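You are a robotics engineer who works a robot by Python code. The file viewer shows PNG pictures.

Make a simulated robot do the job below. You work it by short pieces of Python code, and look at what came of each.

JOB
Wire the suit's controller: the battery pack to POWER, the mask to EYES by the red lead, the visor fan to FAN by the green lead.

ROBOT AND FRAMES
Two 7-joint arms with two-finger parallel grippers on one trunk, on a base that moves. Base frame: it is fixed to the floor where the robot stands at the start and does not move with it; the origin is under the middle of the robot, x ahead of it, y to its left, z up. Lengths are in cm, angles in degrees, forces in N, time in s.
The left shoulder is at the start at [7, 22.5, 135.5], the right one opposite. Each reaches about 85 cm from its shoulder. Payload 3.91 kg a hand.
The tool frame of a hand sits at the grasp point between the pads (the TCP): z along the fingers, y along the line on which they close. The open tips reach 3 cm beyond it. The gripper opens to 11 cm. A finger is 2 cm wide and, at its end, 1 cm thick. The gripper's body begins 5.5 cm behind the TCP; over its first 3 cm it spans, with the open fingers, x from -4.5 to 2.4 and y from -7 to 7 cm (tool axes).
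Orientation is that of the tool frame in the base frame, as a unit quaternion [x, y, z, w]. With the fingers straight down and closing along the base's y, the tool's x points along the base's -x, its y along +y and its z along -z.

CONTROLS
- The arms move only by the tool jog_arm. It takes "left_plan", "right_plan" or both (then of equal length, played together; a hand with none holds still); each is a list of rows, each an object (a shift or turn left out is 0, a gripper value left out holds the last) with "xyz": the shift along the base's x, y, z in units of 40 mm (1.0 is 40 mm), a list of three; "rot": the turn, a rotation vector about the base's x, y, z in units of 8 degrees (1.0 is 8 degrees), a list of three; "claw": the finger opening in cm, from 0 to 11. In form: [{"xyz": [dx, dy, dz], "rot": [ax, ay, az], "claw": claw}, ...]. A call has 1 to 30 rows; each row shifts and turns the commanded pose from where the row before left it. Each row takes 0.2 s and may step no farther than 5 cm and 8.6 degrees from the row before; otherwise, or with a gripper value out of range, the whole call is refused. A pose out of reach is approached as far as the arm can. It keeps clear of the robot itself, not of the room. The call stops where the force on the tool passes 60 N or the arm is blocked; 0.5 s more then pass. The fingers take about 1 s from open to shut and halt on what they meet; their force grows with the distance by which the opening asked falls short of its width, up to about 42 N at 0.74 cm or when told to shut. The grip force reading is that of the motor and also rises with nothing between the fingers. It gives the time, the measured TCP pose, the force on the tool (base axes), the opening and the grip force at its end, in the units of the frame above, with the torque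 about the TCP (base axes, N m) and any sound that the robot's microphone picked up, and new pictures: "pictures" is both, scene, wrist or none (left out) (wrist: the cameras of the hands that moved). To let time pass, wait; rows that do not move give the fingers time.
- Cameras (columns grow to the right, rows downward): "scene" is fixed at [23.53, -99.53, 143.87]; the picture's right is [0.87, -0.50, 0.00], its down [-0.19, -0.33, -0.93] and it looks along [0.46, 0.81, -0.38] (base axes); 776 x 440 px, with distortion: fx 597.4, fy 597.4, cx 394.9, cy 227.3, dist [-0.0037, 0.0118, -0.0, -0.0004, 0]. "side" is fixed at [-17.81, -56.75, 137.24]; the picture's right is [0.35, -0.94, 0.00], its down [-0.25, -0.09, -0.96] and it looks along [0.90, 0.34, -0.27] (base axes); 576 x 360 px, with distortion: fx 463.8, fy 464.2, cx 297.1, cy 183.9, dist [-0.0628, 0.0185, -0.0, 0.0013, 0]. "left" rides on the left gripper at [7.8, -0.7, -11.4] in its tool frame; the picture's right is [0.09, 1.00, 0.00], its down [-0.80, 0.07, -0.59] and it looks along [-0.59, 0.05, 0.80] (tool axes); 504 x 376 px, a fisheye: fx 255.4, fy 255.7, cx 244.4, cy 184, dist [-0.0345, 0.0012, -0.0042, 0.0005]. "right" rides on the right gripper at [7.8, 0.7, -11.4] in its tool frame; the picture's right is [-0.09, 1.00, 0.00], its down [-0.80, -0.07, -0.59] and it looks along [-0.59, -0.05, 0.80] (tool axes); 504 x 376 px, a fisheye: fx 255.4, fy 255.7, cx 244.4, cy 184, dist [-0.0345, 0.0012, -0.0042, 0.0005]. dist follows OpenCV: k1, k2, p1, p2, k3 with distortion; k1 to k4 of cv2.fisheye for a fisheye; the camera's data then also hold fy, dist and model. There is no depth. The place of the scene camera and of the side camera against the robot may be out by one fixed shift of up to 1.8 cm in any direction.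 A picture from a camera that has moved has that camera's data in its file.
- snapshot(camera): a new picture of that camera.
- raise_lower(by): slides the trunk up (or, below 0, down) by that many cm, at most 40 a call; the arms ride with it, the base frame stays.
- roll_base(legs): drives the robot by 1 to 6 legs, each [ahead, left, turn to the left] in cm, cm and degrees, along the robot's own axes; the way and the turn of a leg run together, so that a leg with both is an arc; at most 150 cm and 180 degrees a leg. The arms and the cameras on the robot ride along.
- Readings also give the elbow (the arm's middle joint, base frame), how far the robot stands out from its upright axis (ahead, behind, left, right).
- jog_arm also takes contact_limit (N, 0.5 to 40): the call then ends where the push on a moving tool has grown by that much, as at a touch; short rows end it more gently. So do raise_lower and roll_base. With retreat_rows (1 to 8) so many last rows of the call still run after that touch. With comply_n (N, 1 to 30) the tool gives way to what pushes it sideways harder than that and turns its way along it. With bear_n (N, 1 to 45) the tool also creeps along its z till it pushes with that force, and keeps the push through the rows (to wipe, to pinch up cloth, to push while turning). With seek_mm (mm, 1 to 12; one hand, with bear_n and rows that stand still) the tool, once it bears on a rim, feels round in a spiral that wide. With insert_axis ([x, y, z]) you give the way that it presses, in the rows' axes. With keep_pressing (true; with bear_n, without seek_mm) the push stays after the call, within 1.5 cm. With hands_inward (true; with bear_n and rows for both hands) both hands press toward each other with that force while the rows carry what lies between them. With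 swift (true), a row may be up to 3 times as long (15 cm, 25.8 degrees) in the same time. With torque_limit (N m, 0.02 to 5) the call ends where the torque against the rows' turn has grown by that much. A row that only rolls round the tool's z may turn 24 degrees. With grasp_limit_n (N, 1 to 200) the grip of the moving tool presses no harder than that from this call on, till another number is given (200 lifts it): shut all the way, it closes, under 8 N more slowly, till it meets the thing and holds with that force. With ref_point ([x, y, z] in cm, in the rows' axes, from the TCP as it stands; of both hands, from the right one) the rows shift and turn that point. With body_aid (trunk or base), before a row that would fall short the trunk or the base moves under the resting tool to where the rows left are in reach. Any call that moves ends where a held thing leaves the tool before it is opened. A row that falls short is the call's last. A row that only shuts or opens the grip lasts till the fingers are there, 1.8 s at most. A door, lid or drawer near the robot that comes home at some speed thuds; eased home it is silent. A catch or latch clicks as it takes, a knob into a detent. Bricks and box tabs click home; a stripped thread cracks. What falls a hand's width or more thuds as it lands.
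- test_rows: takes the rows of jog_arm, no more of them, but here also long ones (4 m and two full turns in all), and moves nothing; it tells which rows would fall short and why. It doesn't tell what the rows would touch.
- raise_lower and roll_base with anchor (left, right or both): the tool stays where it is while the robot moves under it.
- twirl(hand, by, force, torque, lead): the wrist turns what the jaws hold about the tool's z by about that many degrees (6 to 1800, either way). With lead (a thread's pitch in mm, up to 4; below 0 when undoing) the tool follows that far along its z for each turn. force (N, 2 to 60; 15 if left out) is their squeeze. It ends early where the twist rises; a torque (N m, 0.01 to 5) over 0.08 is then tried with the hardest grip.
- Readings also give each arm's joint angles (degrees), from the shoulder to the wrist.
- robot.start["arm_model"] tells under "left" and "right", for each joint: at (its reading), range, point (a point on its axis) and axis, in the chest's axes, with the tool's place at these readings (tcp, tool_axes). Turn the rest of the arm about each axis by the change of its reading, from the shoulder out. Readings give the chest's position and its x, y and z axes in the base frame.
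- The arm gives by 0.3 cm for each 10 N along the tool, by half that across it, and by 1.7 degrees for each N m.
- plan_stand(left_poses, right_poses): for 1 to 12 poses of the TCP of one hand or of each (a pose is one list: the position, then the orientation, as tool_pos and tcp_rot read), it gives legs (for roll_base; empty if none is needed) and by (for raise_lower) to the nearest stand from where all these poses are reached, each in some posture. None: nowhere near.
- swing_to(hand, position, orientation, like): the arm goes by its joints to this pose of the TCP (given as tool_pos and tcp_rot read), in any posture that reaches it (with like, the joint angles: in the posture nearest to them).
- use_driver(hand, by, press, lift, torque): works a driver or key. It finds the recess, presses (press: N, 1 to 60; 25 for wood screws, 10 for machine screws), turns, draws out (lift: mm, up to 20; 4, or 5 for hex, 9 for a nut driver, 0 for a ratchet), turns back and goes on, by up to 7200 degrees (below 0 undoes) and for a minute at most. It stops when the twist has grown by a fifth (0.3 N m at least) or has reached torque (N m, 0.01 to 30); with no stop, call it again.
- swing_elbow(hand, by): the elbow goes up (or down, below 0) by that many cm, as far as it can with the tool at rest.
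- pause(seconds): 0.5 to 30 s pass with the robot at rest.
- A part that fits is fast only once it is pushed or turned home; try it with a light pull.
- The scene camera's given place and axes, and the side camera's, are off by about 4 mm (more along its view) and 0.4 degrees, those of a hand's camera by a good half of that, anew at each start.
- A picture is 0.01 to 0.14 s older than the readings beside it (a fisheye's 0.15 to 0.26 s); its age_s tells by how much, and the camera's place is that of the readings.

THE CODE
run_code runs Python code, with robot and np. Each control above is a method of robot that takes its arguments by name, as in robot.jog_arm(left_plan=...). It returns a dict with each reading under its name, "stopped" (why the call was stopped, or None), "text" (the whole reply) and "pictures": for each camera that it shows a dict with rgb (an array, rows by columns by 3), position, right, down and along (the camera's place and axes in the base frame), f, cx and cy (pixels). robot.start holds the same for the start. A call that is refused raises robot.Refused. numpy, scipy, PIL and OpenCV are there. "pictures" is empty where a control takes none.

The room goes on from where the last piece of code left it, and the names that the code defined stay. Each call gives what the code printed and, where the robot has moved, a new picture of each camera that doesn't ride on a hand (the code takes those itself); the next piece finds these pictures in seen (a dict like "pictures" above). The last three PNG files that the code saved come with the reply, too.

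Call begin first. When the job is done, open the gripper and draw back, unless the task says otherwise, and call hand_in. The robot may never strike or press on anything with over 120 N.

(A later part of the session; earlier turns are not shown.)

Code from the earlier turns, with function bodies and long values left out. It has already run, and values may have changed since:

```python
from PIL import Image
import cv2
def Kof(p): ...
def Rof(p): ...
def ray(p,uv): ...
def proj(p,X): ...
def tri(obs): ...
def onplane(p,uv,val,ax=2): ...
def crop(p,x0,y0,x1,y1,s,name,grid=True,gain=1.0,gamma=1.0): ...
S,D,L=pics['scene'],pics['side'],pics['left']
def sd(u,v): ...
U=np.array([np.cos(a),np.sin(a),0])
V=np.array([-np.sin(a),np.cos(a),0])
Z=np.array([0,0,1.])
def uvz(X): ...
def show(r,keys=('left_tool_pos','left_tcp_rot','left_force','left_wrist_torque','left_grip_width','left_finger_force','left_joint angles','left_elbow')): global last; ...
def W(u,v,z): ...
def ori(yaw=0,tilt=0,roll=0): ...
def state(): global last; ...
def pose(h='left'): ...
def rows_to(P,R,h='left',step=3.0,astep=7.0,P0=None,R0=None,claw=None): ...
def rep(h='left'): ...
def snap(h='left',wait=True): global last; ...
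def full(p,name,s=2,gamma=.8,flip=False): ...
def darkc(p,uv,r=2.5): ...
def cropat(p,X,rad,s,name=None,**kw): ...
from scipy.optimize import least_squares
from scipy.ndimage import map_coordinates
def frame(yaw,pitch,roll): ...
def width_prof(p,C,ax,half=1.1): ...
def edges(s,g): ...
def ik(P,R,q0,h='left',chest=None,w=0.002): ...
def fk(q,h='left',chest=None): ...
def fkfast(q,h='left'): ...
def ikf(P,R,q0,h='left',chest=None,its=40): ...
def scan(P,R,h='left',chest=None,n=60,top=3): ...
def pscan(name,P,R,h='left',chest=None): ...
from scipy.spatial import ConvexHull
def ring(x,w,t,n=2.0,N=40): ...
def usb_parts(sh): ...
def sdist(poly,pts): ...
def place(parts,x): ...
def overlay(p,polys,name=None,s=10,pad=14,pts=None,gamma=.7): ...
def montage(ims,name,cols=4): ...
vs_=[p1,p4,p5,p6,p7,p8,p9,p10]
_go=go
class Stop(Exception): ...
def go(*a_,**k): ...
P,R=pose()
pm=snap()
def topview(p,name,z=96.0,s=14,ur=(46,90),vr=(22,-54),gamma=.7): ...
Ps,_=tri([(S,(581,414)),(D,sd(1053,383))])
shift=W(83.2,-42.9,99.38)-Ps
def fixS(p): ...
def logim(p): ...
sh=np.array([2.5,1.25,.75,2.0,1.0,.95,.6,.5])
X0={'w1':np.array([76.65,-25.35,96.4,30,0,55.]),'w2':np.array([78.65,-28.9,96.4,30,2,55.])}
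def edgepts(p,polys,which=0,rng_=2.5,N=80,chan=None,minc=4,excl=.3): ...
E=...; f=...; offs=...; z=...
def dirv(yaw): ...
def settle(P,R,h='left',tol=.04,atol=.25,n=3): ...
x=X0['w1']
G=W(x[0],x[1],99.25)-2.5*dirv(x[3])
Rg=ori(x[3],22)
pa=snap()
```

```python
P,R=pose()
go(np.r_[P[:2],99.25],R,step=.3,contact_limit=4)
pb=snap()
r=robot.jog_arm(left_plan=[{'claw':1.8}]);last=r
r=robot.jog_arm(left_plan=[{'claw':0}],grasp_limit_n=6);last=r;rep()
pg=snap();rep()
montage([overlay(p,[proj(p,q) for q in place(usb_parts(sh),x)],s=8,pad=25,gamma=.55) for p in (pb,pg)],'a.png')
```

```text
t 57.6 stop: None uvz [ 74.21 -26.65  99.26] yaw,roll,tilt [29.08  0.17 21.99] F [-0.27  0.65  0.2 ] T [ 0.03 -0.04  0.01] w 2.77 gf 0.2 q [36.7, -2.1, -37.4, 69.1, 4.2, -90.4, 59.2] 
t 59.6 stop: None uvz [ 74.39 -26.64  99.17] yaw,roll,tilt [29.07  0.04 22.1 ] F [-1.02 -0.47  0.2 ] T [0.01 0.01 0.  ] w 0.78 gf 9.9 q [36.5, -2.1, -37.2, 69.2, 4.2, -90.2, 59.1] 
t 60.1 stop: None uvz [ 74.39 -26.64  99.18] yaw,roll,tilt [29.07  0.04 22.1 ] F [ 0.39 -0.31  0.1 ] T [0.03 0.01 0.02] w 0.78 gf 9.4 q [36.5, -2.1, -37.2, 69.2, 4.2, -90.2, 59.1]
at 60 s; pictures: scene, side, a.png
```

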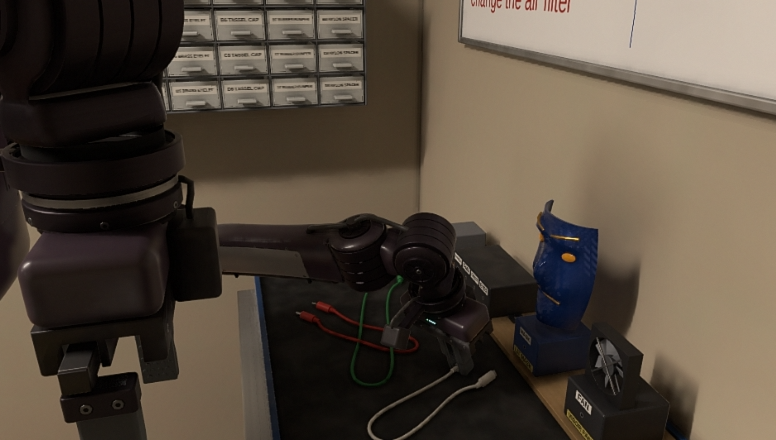

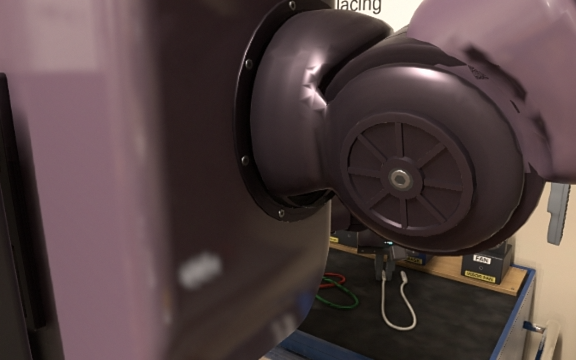

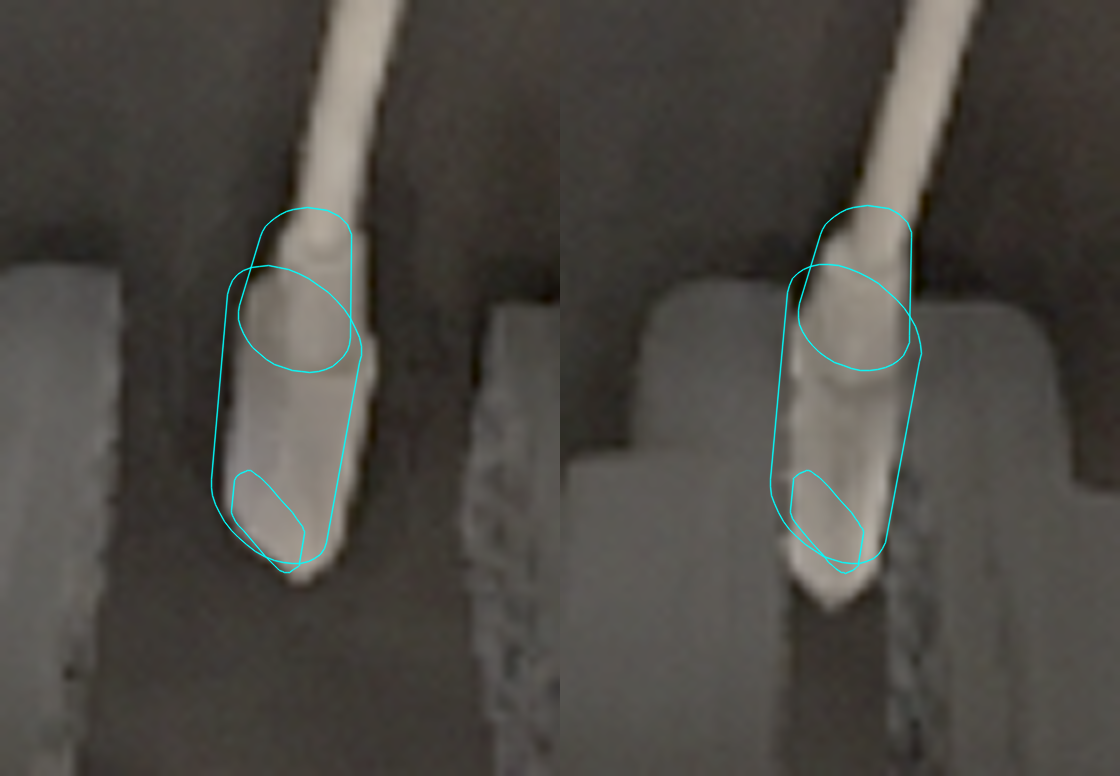

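```python
r=robot.jog_arm(left_plan=[{'claw':2.8}]);last=r;rep()
robot.pause(seconds=1.5)
pr=snap()
montage([overlay(p,[proj(p,q) for q in place(usb_parts(sh),x)],s=8,pad=25,gamma=.55) for p in (pb,pr)],'a.png')
```

```text
t 61.1 stop: None uvz [ 74.31 -26.6   99.28] yaw,roll,tilt [28.94  0.07 22.09] F [ 0.24 -0.14  0.2 ] T [-0.02  0.    0.03] w 2.81 gf 0.0 q [36.7, -2.2, -37.1, 69.0, 4.1, -90.2, 59.0]
at 63 s; pictures: scene, side, a.png
```

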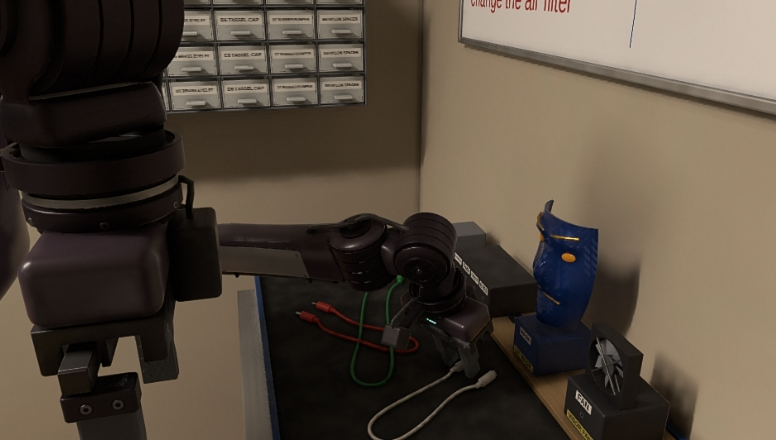

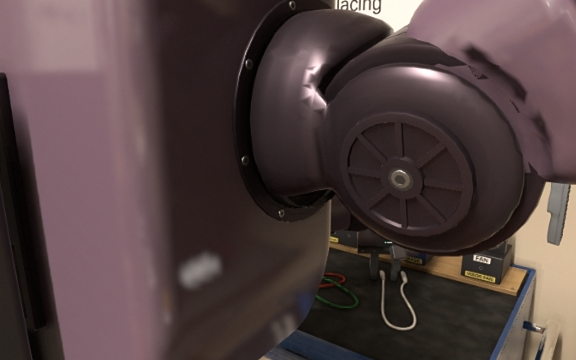

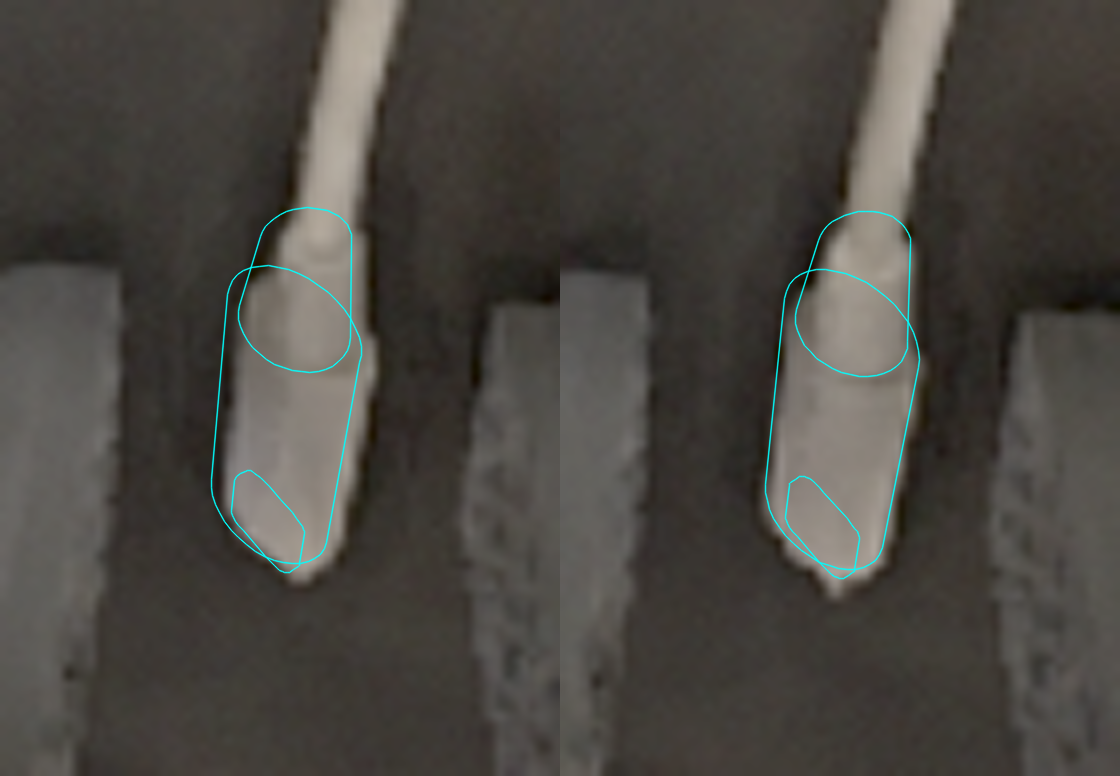

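```python
P,R=pose();go(P+Z*3,R)
C=W(x[0],x[1],0)-1.3*dirv(x[3]);sideL=dirv(x[3]+90)
Rv=ori(x[3],3)
T=C-0.1*sideL+Z*101.2-dirv(x[3])*.16
go(T,Rv,claw=0);r=robot.jog_arm(left_plan=[{'claw':0}]);last=r;settle(T,Rv,n=1)
P,R=pose()
go(P-Z*1.9,R,step=.12,contact_limit=2)
pa=snap();rep()
overlay(pa,[proj(pa,q) for q in place(usb_parts(sh),x)],'a.png',s=8,pad=30,gamma=.55)
```

```text
t 63.8 stop: None uvz [ 74.38 -26.72 102.29] yaw,roll,tilt [29.07  0.04 22.1 ] F [0.61 0.05 0.6 ] T [ 0.05 -0.02  0.  ] w 2.81 gf 0.0 q [37.9, -2.3, -36.2, 72.1, 4.0, -94.3, 58.2] 
t 65.5 stop: None uvz [ 75.26 -26.36 101.15] yaw,roll,tilt [28.43 -0.13  2.87] F [ 0.29  0.9  -0.4 ] T [-0.04  0.01  0.01] w 2.28 gf 0.0 q [43.1, -12.0, -15.4, 56.5, 0.2, -98.6, 47.9] 
t 67.1 stop: None uvz [ 75.54 -26.08 101.08] yaw,roll,tilt [28.9  -0.18  3.21] F [ 1.05 -0.46 -0.6 ] T [0.05 0.01 0.02] w 0.0 gf 0.1 q [43.1, -11.8, -15.6, 56.4, 0.4, -98.3, 48.2] 
t 69.8 stop: stopped in row 11 (left hand): the force on the tool changed by as much as was asked; the commanded pose now lies on the row's line, as far along as the tool got uvz [ 75.44 -26.07 100.09] yaw,roll,tilt [28.9  -0.18  3.21] F [ 0.39 -0.73  1.8 ] T [0.03 0.02 0.01] w 0.0 gf 0.9 q [42.9, -11.8, -15.6, 55.3, 0.5, -97.0, 48.1] 
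t 70.3 stop: None uvz [ 75.44 -26.07 100.09] yaw,roll,tilt [28.9  -0.18  3.21] F [ 0.32 -0.44  0.4 ] T [0.03 0.01 0.  ] w 0.0 gf 0.0 q [42.9, -11.8, -15.7, 55.3, 0.5, -97.0, 48.1]
at 70 s; pictures: scene, side, a.png
```

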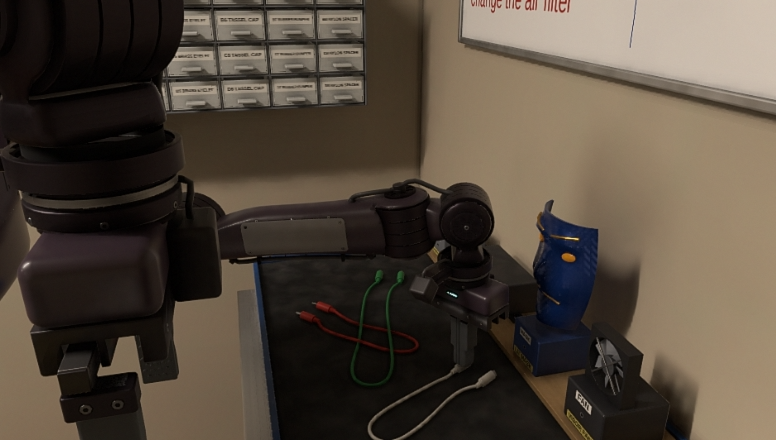

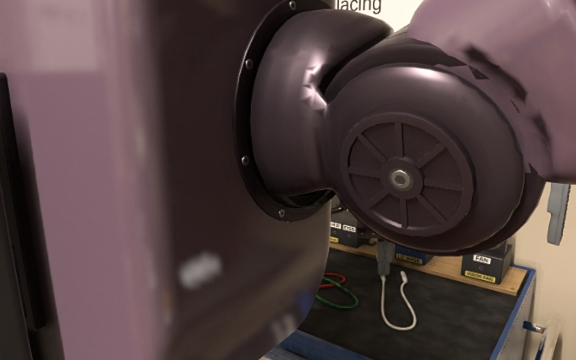

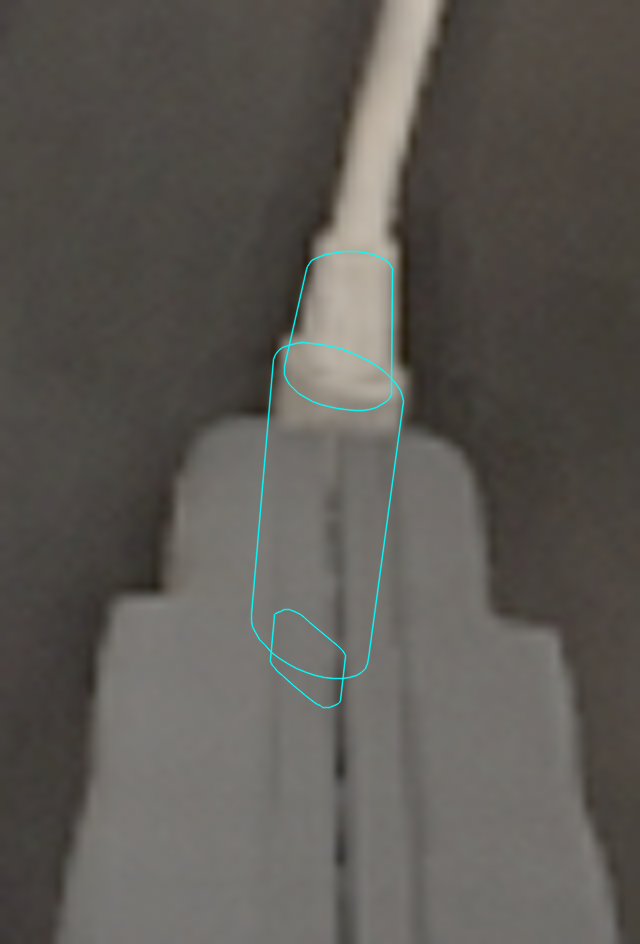

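```python
def rel(d,rv=(0,0,0),n=1,h='left',claw=None,extra=0,**kw):
    global last
    row={'xyz':(np.array(d)/n/4).tolist(),'rot':(np.array(rv,float)/n/8).tolist()}
    if claw is not None: row['claw']=claw
    last=robot.jog_arm(**{h+'_plan':[row]*n+[{}]*extra},**kw);rep(h);return last
rel(sideL*.3-Z*.22,n=3,extra=2)
rel(sideL*.3-Z*.13,n=3,extra=2);pa=snap()
rel(sideL*.2-Z*.03,n=2,extra=2);pb=snap()
rel(Z*2.0,n=5);robot.pause(seconds=1);pr=snap()
montage([overlay(p,[proj(p,q) for q in place(usb_parts(sh),x)],s=6,pad=22,gamma=.55) for p in (pa,pb,pr)],'a.png')
```

```text
t 71.4 stop: None uvz [ 75.23 -25.71 100.02] yaw,roll,tilt [28.9  -0.18  3.21] F [-0.46 -0.22  2.  ] T [0.02 0.03 0.02] w 0.0 gf 0.1 q [42.3, -11.5, -15.7, 56.1, 0.4, -97.1, 48.0] 
t 72.5 stop: None uvz [ 75.08 -25.43  99.76] yaw,roll,tilt [28.9  -0.18  3.21] F [-0.1   0.39  1.2 ] T [-0.    0.02  0.01] w 0.0 gf 0.1 q [41.7, -11.2, -15.6, 56.9, 0.4, -97.3, 47.8] 
t 73.9 stop: None uvz [ 74.94 -25.28  99.72] yaw,roll,tilt [28.9  -0.18  3.21] F [ 0.05 -0.61  3.2 ] T [-0.04 -0.02  0.  ] w 0.0 gf 0.6 q [41.2, -11.0, -15.5, 57.6, 0.3, -97.5, 47.7] 
t 75.7 stop: None uvz [ 75.05 -25.31 101.7 ] yaw,roll,tilt [28.9  -0.18  3.21] F [ 0.83 -0.41  0.7 ] T [0.02 0.   0.02] w 0.0 gf 0.0 q [41.9, -11.1, -15.4, 59.7, 0.4, -100.2, 47.6]
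at 77 s; pictures: scene, side, a.png
```

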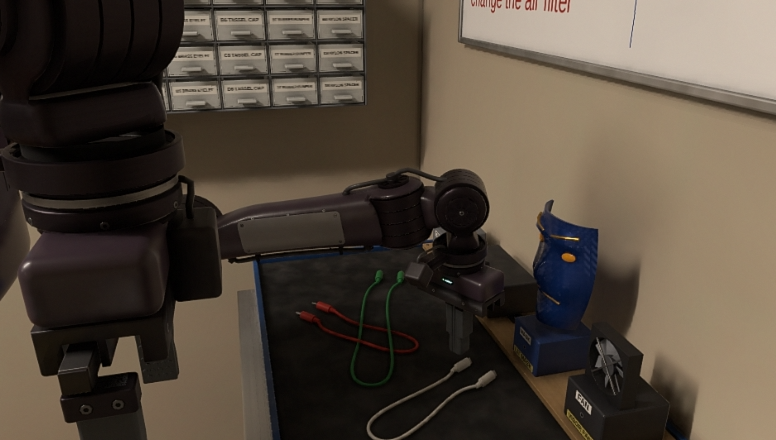

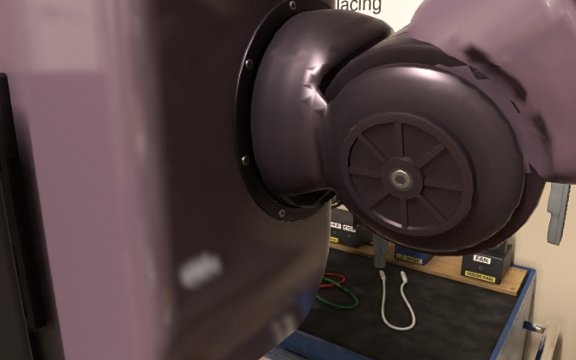

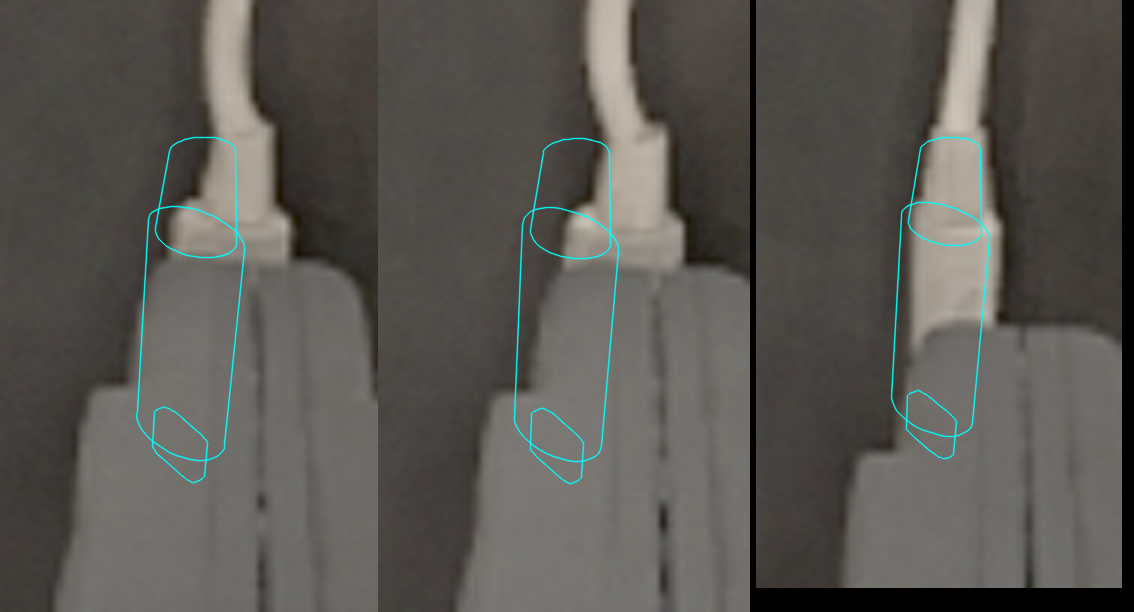

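```python
P,R=pose();go(P+Z*4,ori(25,15))
go(W(70,0,110),ori(0,30),claw=3)
pscan('apex',W(63,-27.3,99.3),ori(0,10),'right')
pscan('drop',W(55,-46,99.3),ori(-10,10),'right')
pscan('cable',W(69.5,-29,99.3),ori(20,0),'right')
pscan('hand',W(62,-27,112),ori(0,0,90),'right')
pscan('hand',W(62,-27,112),ori(0,0,70),'right')
pscan('handL',W(66,-23,114),ori(0,22,-40),'left')
pscan('handL',W(66,-23,114),ori(0,22,-60),'left')
```

```text
t 78.1 stop: None uvz [ 74.96 -25.33 105.72] yaw,roll,tilt [25.05 -0.14 14.99] F [-0.8   0.31  0.7 ] T [-0.    0.02  0.04] w 0.0 gf 0.1 q [39.6, -6.1, -25.0, 71.9, -0.2, -100.3, 49.6] 
NOT MOVED: left hand would fall short: row 9 (row 9: the arm would meet the robot's body; short by 2.9 cm and 3.0 degrees; another posture of the arm reaches the last pose; with body_aid the robot looks for a place from which the rows are in reach)
Traceback (most recent call last):
  File "code26", line 3, in <module>
    go(W(70,0,110),ori(0,30),claw=3)
    ~~^^^^^^^^^^^^^^^^^^^^^^^^^^^^^^
  File "code19", line 6, in go
    if r is None: raise Stop('not reachable')
                  ^^^^^^^^^^^^^^^^^^^^^^^^^^^
Stop: not reachable
at 78 s; pictures: scene, side
```

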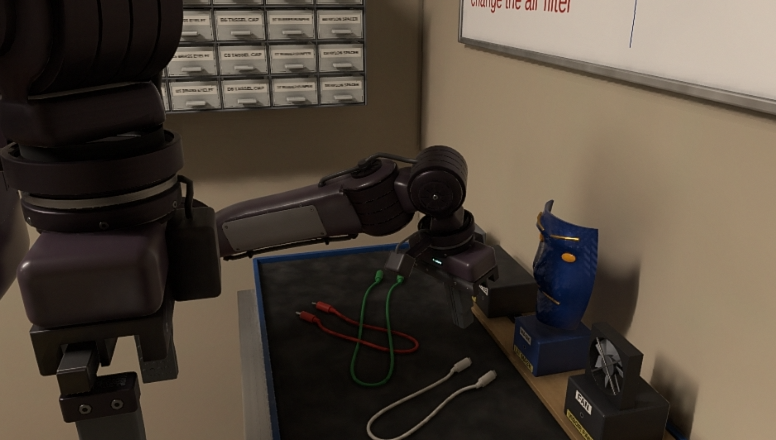

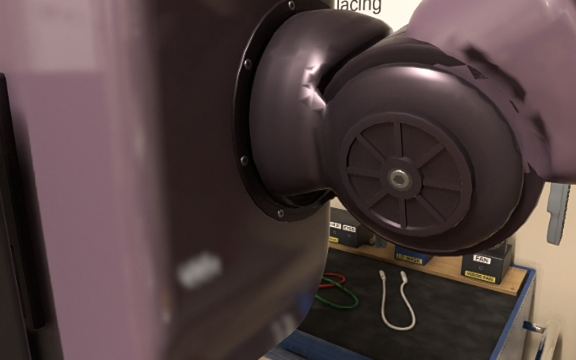

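```python
go(W(75,-2,109),ori(0,30),claw=3)
pscan('apex',W(63,-27.3,99.3),ori(0,10),'right')
pscan('drop',W(55,-46,99.3),ori(-10,10),'right')
pscan('cable',W(69.5,-29,99.3),ori(20,0),'right')
pscan('hand90',W(62,-27,112),ori(0,0,90),'right')
pscan('hand70',W(62,-27,112),ori(0,0,70),'right')
pscan('handL40',W(66,-23,114),ori(0,22,-40),'left')
pscan('handL60',W(66,-23,114),ori(0,22,-60),'left')
r=robot.swing_elbow(hand='left',by=25);last=r;rep();print(uvz(r['left_elbow']))
```

```text
t 80.1 stop: None uvz [ 75.08  -1.88 109.06] yaw,roll,tilt [-0.   -0.13 29.69] F [0.6  0.46 0.6 ] T [-0.    0.01  0.07] w 3.01 gf 0.0 q [26.5, -1.3, 14.2, 94.4, -21.4, -91.0, 7.4] 
apex right 25 (15, [22, -7, -36, 86, 10, -100, 27], [32, -48, 109]) (15, [22, -7, -36, 86, 11, -100, 26], [32, -48, 109])
drop right 18 (10, [-2, 9, -19, 118, 14, -105, 17], [20, -57, 106]) (10, [-1, 11, -21, 117, 18, -105, 15], [20, -57, 106])
cable right 20 (16, [90, -7, -119, 46, -68, 20, 127], [48, -47, 135]) (15, [93, -8, -126, 49, -63, 25, 132], [48, -47, 136])
hand90 right 15 (43, [41, 36, -55, 88, -36, 38, 129], [36, -69, 117]) (34, [49, 40, -69, 90, -21, 41, 138], [37, -70, 120])
hand70 right 12 (37, [52, 39, -60, 93, -46, 23, 135], [39, -70, 121]) (35, [53, 39, -62, 94, -44, 23, 137], [39, -70, 122])
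handL40 left 19 (26, [69, 51, -68, 108, -54, -6, 146], [38, 15, 129]) (24, [61, 48, -57, 107, -60, -9, 143], [38, 14, 126])
handL60 left 13 (30, [52, 56, -59, 107, -37, 6, 142], [34, 17, 125]) (28, [33, 43, -30, 105, -56, -2, 131], [33, 12, 118])
t 81.6 stop: None uvz [ 75.1   -1.85 109.03] yaw,roll,tilt [ 0.28  0.03 29.67] F [ 0.29 -0.75  0.  ] T [-0.   -0.03  0.02] w 3.01 gf 0.1 q [35.1, 2.2, 21.1, 84.5, -78.7, -90.0, 57.9] 
[ 37.79  -5.57 112.27]
at 82 s; pictures: scene, side
```

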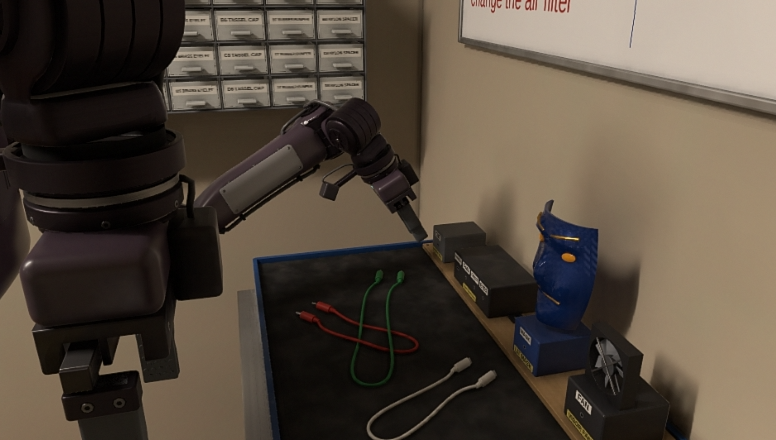

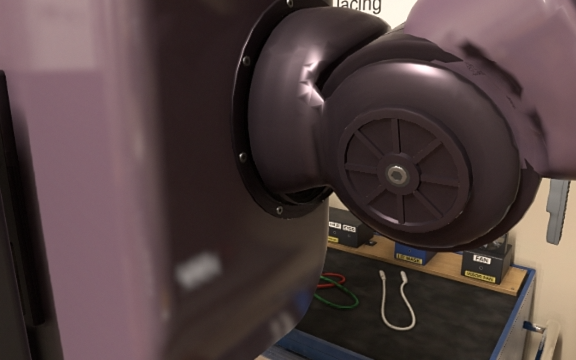

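```python
go(W(70,2,116),ori(0,25,-55))
r=robot.swing_elbow(hand='left',by=20);last=r;rep();print(uvz(r['left_elbow']))
go(W(58,-45,115),ori(10,10),h='right',claw=3)
go(W(63,-27.3,104),ori(10,10),h='right')
pq=snap('right');full(pq,'a.png')
```

```text
NOT MOVED: left hand would fall short: row 6, 7, 8 (row 6: the arm would meet the robot's body; short by 1.2 cm and 7.0 degrees; another posture of the arm reaches the last pose; with body_aid the robot looks for a place from which the rows are in reach)
Traceback (most recent call last):
  File "code28", line 2, in <module>
    go(W(70,2,116),ori(0,25,-55))
    ~~^^^^^^^^^^^^^^^^^^^^^^^^^^^
  File "code19", line 6, in go
    if r is None: raise Stop('not reachable')
                  ^^^^^^^^^^^^^^^^^^^^^^^^^^^
Stop: not reachable
at 82 s; pictures: scene, side
```

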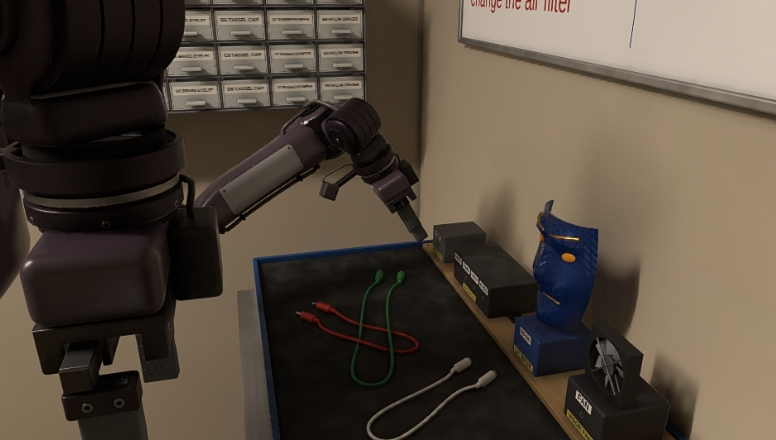

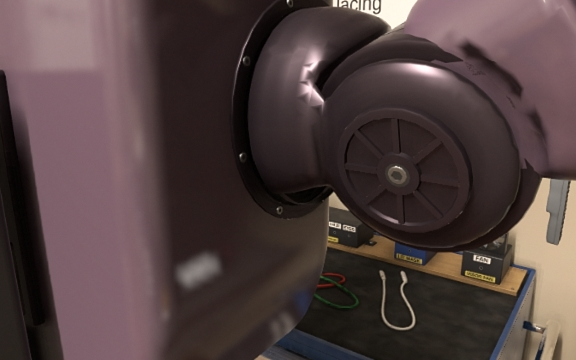

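```python
def jpath(q1,h='left'):
    q0=np.array(last[h+'_joint angles'])
    for s in np.linspace(0,1,9):
        P,R,pts=fk(q0+(q1-q0)*s,h);print(round(s,2),'tcp',uvz(P),'wrist',uvz(pts[5]),'elbow',uvz(pts[3]))
Pt,Rt=W(68,4,120),ori(0,25,-30)
q,e,pts=ikf(Pt,Rt,[90,55,-90,100,-50,0,140]);print(q,e)
jpath(q)
```

```text
[ 96.95  75.63 -88.05  94.5  -63.25  18.88 122.44] 0.010507976838592645
0.0 tcp [ 74.9   -1.62 109.2 ] wrist [ 65.42  -1.65 125.66] elbow [ 37.9   -5.6  112.11]
0.12 tcp [ 79.41  -4.46 118.9 ] wrist [ 66.35  -3.78 132.68] elbow [ 40.58  -1.3  115.35]
0.25 tcp [ 81.14  -7.74 125.75] wrist [ 66.26  -5.71 137.39] elbow [ 42.19   2.86 119.18]
0.38 tcp [ 81.19 -10.14 129.25] wrist [ 65.86  -6.63 139.91] elbow [ 42.62   6.82 123.26]
0.5 tcp [ 80.32 -10.64 129.8 ] wrist [ 65.49  -5.96 140.72] elbow [ 41.83  10.52 127.28]
0.62 tcp [ 78.78  -8.85 128.33] wrist [ 65.1   -3.42 140.35] elbow [ 39.87  13.89 130.92]
0.75 tcp [ 76.36  -5.12 125.78] wrist [ 64.33   0.88 139.21] elbow [ 36.84  16.85 133.87]
0.88 tcp [ 72.78  -0.42 122.87] wrist [ 62.73   6.49 137.44] elbow [ 32.97  19.3  135.86]
1.0 tcp [ 68.   4. 120.] wrist [ 59.97  12.6  134.91] elbow [ 28.52  21.15 136.71]
at 82 s; pictures: none, as the robot has not moved
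```

```python
r=robot.swing_to(hand='left',position=Pt.tolist(),orientation=Rt.as_quat().tolist(),like=q.tolist());last=r;rep();print(uvz(r['left_elbow']))
go(W(58,-45,115),ori(10,10),h='right',claw=3)
go(W(63,-27.3,104),ori(10,10),h='right')
pq=snap('right');full(pq,'a.png')
```

```text
t 85.8 stop: None uvz [ 67.98   3.82 120.  ] yaw,roll,tilt [  0.01 -29.78  25.08] F [-0.05 -0.22  0.  ] T [-0.01  0.01 -0.01] w 3.01 gf 0.1 q [90.8, 76.0, -80.2, 94.9, -65.3, 17.5, 121.6] 
[ 28.42  21.28 135.95]
t 88.8 stop: None uvz [ 57.9  -45.04 115.13] yaw,roll,tilt [ 9.91 -0.18 10.23] F [-0.37  1.04  0.3 ] T [-0.    0.02  0.02] w 2.99 gf 0.1 q [-49.1, 143.4, 52.6, 118.4, -61.3, 13.5, 157.4] 
NOT MOVED: right hand would fall short: row 2, 3, 4, 5, 6, 7, 8 (row 2: joint 1, 2 at its end (1 is at the shoulder); short by 0.4 cm and 0.0 degrees; another posture of the arm reaches the last pose; with body_aid the robot looks for a place from which the rows are in reach)
Traceback (most recent call last):
  File "code30", line 4, in <module>
    go(W(63,-27.3,104),ori(10,10),h='right')
    ~~^^^^^^^^^^^^^^^^^^^^^^^^^^^^^^^^^^^^^^
  File "code19", line 6, in go
    if r is None: raise Stop('not reachable')
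                  ^^^^^^^^^^^^^^^^^^^^^^^^^^^
Stop: not reachable
at 89 s; pictures: scene, side
```

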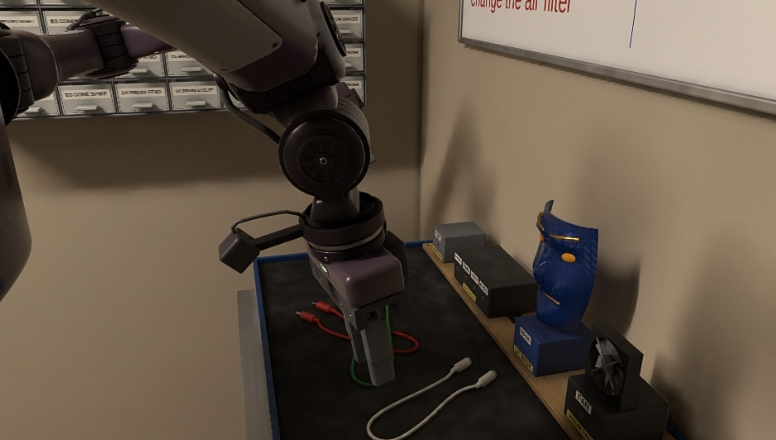

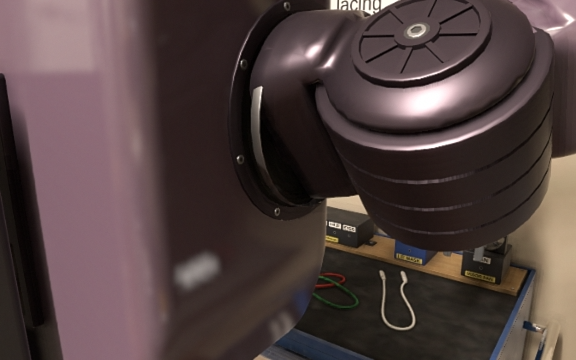

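```python
Pt,Rt=W(58,-45,115),ori(10,10)
for q0 in ([125,35,-125,115,-60,13,155],[110,40,-110,110,-70,10,150]):
    q,e,pts=ikf(Pt,Rt,q0,'right');print(q,e)
jpath(q,'right')
for nm,P_,R_ in [('apex',W(63,-27.3,99.3),ori(10,10)),('drop',W(55,-46,99.3),ori(10,10))]:
    print(nm,*ikf(P_,R_,q,'right')[:2])
```

```text
[ 128.59   37.48 -125.48  116.88  -63.     13.05  155.57] 0.001148349516248276
[ 115.71   42.37 -109.66  115.24  -75.25    7.38  151.89] 0.002804819491519915
0.0 tcp [ 57.48 -44.83 115.19] wrist [ 54.12 -45.34 133.88] elbow [ 38.6  -68.72 150.92]
0.12 tcp [ 59.76 -59.22 119.95] wrist [ 54.34 -57.72 138.1 ] elbow [ 30.09 -74.1  152.59]
0.25 tcp [ 57.57 -68.31 120.96] wrist [ 51.41 -67.31 138.9 ] elbow [ 22.79 -78.33 149.59]
0.38 tcp [ 55.59 -70.27 118.14] wrist [ 49.11 -71.93 135.93] elbow [ 19.08 -81.06 143.49]
0.5 tcp [ 55.87 -65.65 114.66] wrist [ 49.65 -70.89 131.84] elbow [ 20.01 -82.11 136.93]
0.62 tcp [ 57.15 -57.14 113.1 ] wrist [ 52.23 -65.21 129.59] elbow [ 24.92 -81.44 132.7 ]
0.75 tcp [ 57.5  -48.63 113.31] wrist [ 54.47 -57.24 129.98] elbow [ 31.71 -79.17 132.67]
0.88 tcp [ 57.1  -43.84 113.84] wrist [ 55.06 -49.87 131.74] elbow [ 37.63 -75.57 137.18]
1.0 tcp [ 58. -45. 115.] wrist [ 54.74 -45.57 133.71] elbow [ 40.28 -70.95 145.02]
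apex [  94.58    3.94 -116.03   80.09  -61.27   -0.4   157.18] 0.001360490708813506
drop [  98.34   42.49 -120.63  114.79  -59.35  -13.08  148.66] 0.0022891433052105734
at 89 s; pictures: none, as the robot has not moved
```

```python
r=robot.swing_to(hand='right',position=Pt.tolist(),orientation=Rt.as_quat().tolist(),like=q.tolist());last=r;rep('right');print(uvz(r['right_elbow']))
go(W(62.5,-27.3,104),ori(10,10),h='right')
pq=snap('right');full(pq,'a.png')
```

```text
t 95.6 stop: None uvz [ 58.06 -44.96 115.08] yaw,roll,tilt [10.03 -0.21  9.76] F [ 0.49 -0.29 -0.5 ] T [0.04 0.   0.01] w 2.99 gf 0.0 q [117.9, 41.5, -111.5, 116.1, -74.2, 8.3, 153.2] 
[ 39.79 -71.01 145.79]
t 97.6 stop: None uvz [ 62.54 -27.17 104.02] yaw,roll,tilt [10.15 -0.09 10.11] F [-0.49  0.29 -0.1 ] T [-0.03 -0.02  0.01] w 2.99 gf 0.0 q [99.8, 6.0, -112.4, 86.0, -65.7, 1.4, 160.3]
at 98 s; pictures: scene, side, a.png
```

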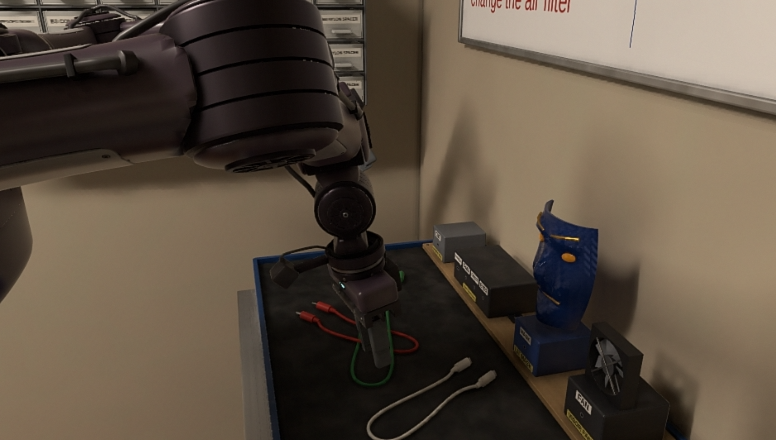

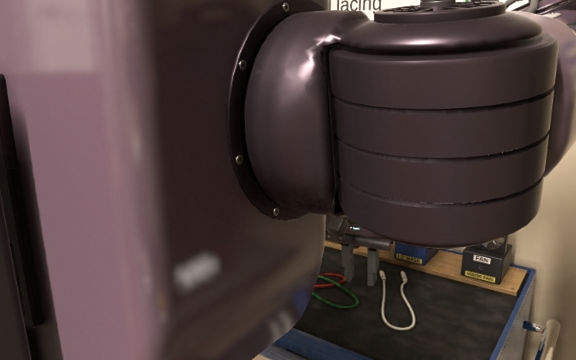

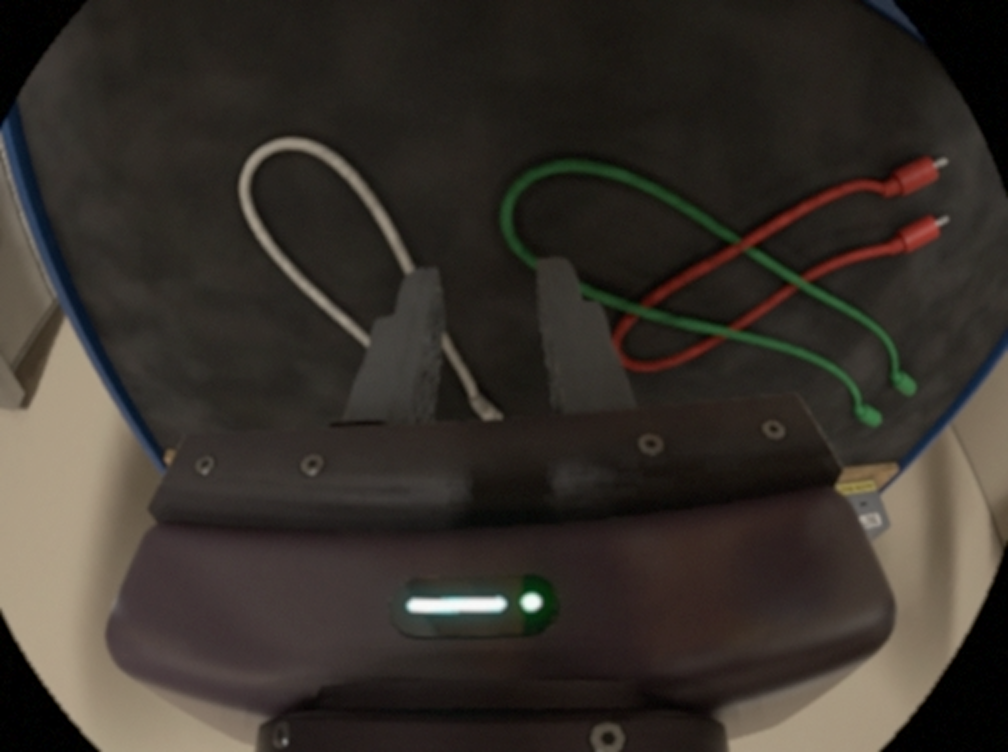

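```python
crop(pq,290,90,430,200,8,'a.png',gamma=.6)
crop(S,340,310,410,365,14,'b.png',gamma=.6)
crop(D,285,262,345,298,16,'c.png',gamma=.6)
print(uvz(onplane(pq,(253,107),96.1)))
```

```text
[ 62.69 -26.28  96.1 ]
at 98 s; pictures: a.png, b.png, c.png
```

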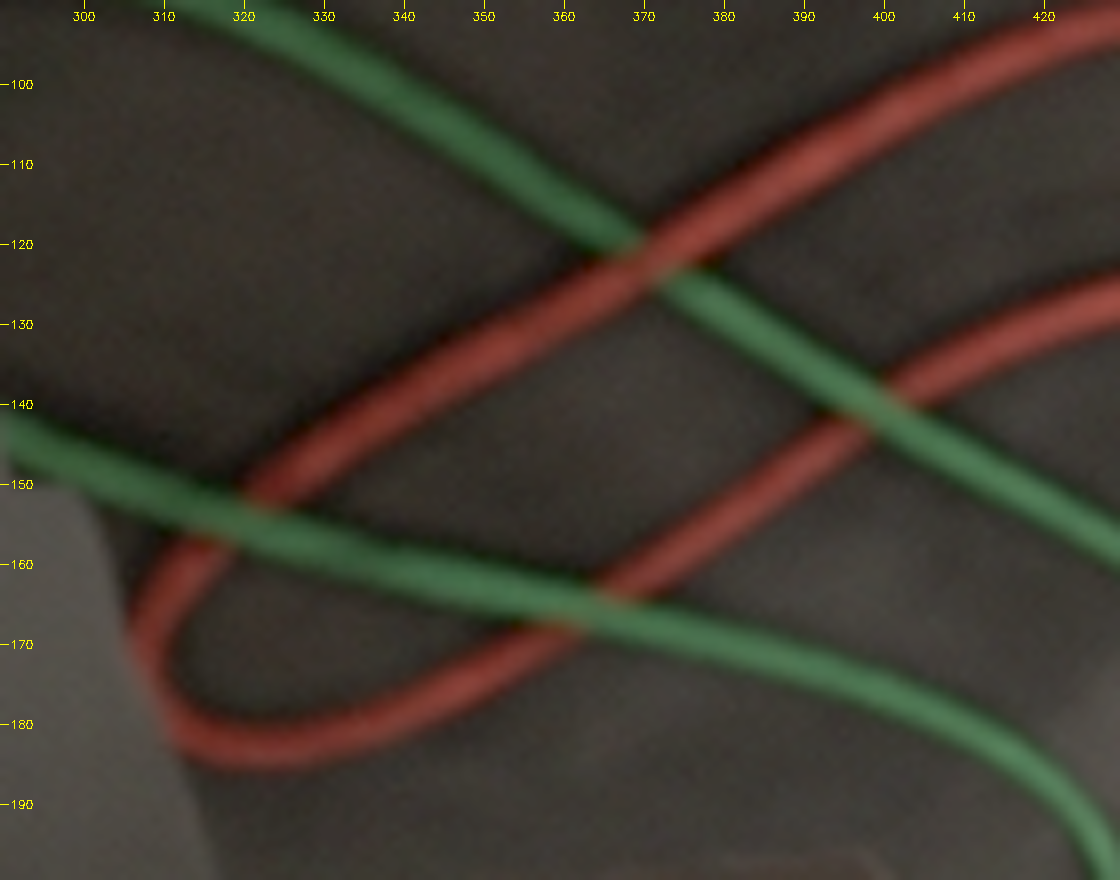

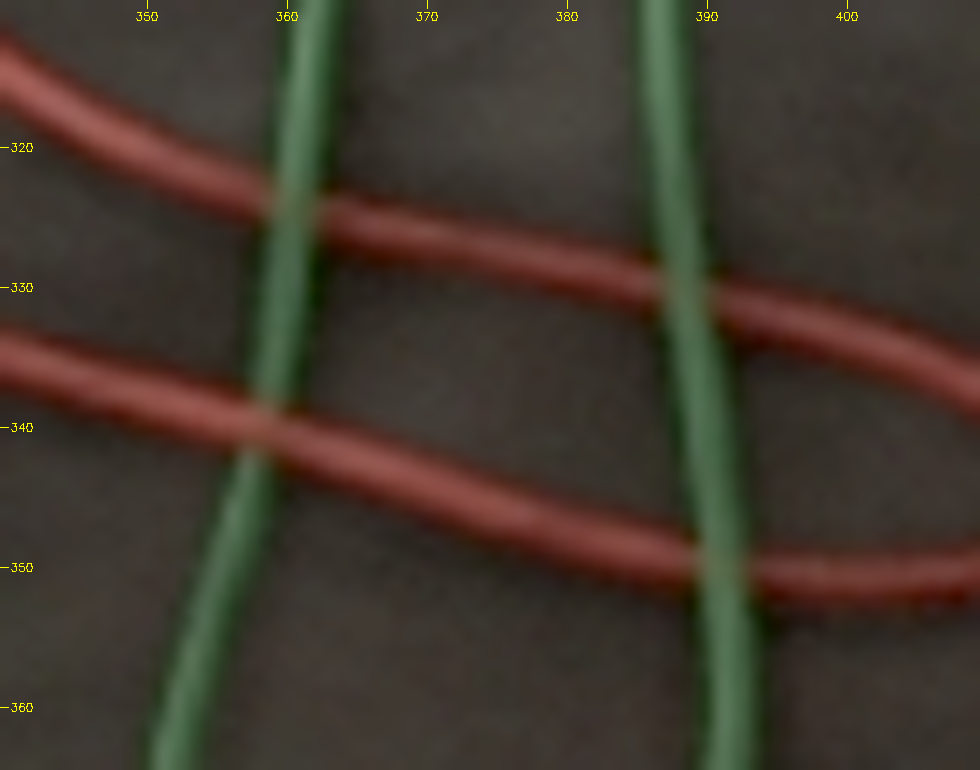

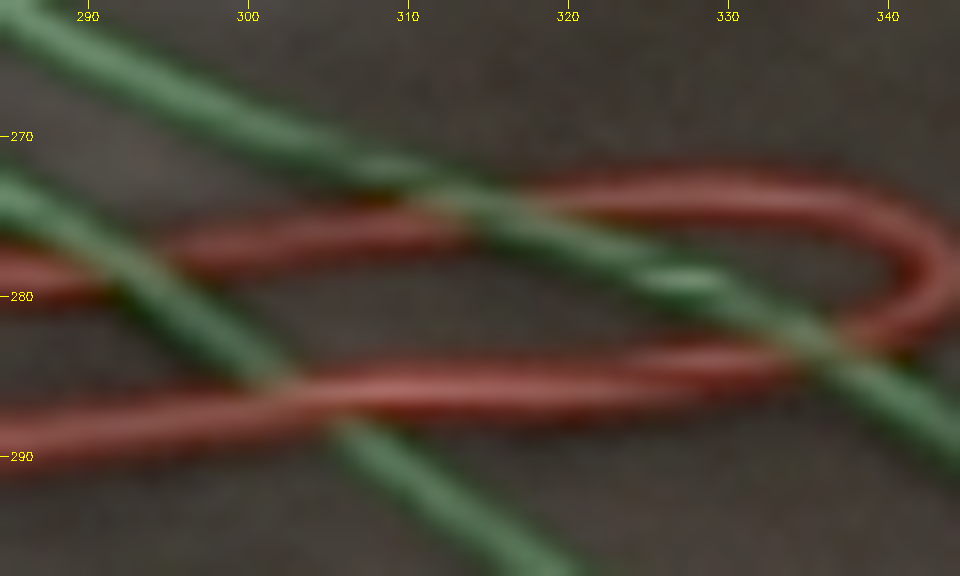

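```python
Rg=ori(5,4)
go(W(62.5,-26.5,100.3),Rg,h='right',step=1.5)
go(W(62.5,-26.5,98.3),Rg,h='right',step=.2,contact_limit=3)
rel(Z*.05,h='right')
last=robot.jog_arm(right_plan=[{'claw':0}],grasp_limit_n=15);rep('right')
rel(Z*2.5,n=4,h='right')
pq=snap('right');full(pq,'a.png')
```

```text
t 99.2 stop: None uvz [ 62.42 -26.63 100.03] yaw,roll,tilt [ 4.89 -0.    4.14] F [0.34 0.29 0.7 ] T [-0.01 -0.01  0.  ] w 2.99 gf 0.0 q [93.8, 1.3, -114.3, 75.6, -65.7, 5.4, 160.6] 
t 101.2 stop: stopped in row 8 (right hand): the force on the tool changed by as much as was asked; the commanded pose now lies on the row's line, as far along as the tool got uvz [ 62.59 -26.56  99.11] yaw,roll,tilt [ 5.   -0.02  4.03] F [ 0.02 -0.1   0.3 ] T [0.02 0.   0.  ] w 2.99 gf 0.0 q [92.5, 0.5, -114.8, 73.9, -65.2, 5.1, 159.9] 
t 101.5 stop: None uvz [ 62.56 -26.58  99.13] yaw,roll,tilt [ 5.   -0.01  4.14] F [-0.63 -0.78  0.5 ] T [-0.01  0.01 -0.03] w 2.99 gf 0.0 q [92.5, 0.5, -114.8, 74.0, -65.2, 5.0, 159.9] 
t 104.7 stop: None uvz [ 62.56 -26.6   99.16] yaw,roll,tilt [ 4.99 -0.39  3.71] F [-0.7  -0.08  0.1 ] T [ 0.   -0.02  0.01] w 0.38 gf 16.6 q [92.5, 0.2, -114.7, 73.5, -65.7, 5.5, 159.6] 
t 105.9 stop: None uvz [ 62.35 -26.48 101.6 ] yaw,roll,tilt [ 4.99 -0.39  3.71] F [ 0.97 -0.58 -0.5 ] T [ 0.04 -0.02 -0.01] w 0.38 gf 17.0 q [94.8, 1.2, -112.6, 75.7, -68.2, 6.3, 160.4]
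at 106 s; pictures: scene, side, a.png
```

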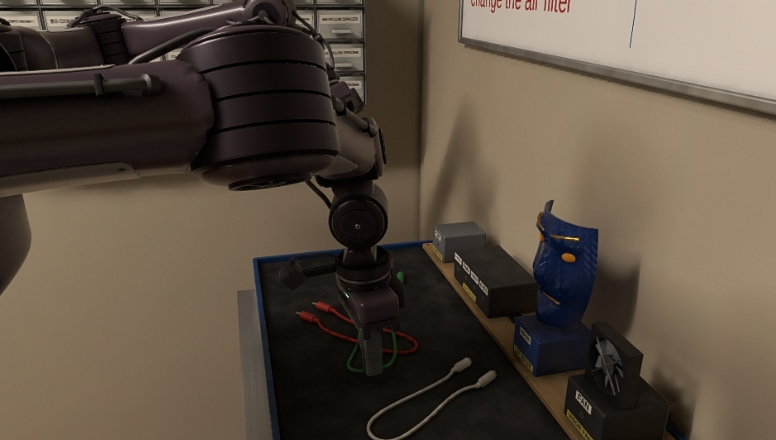

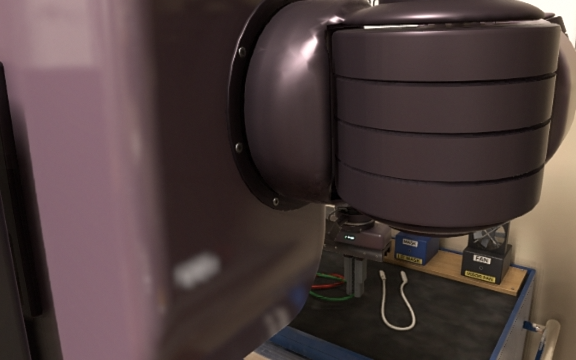

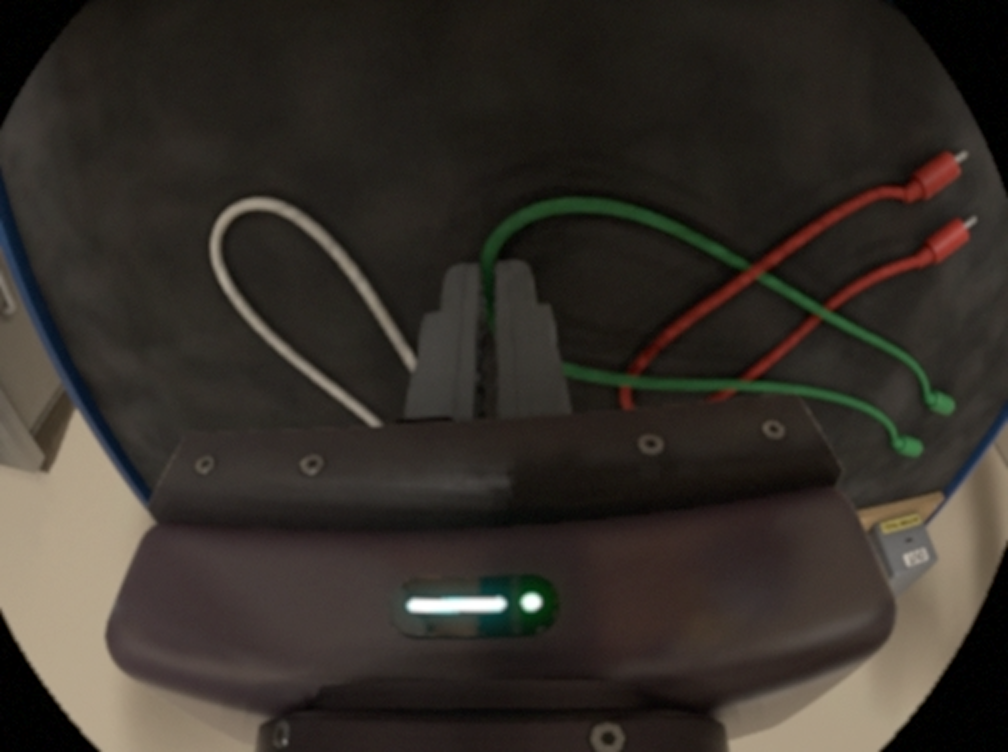

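```python
def sc(): return fixS(robot.snapshot(camera='scene')['pictures']['scene'])
go(W(57,-36,101.2),ori(10,8),h='right',step=.7)
pq=snap('right');full(pq,'a.png')
go(W(54,-45,101.2),ori(10,10),h='right',step=.7)
pq=snap('right');full(pq,'b.png')
```

```text
t 110.2 stop: None uvz [ 57.12 -36.21 101.34] yaw,roll,tilt [9.85 0.42 7.9 ] F [ 0.07 -0.29  0.2 ] T [ 0.02  0.05 -0.03] w 0.38 gf 16.7 q [98.1, 23.0, -115.9, 104.6, -63.0, -5.9, 160.0] 
t 114.7 stop: None uvz [ 54.1  -44.92 101.23] yaw,roll,tilt [10.04 -0.1   9.76] F [-0.61  1.19  0.5 ] T [-0.    0.04 -0.01] w 0.38 gf 17.1 q [101.3, 41.0, -120.4, 118.7, -61.4, -12.2, 153.9]
at 115 s; pictures: scene, side, a.png, b.png
```

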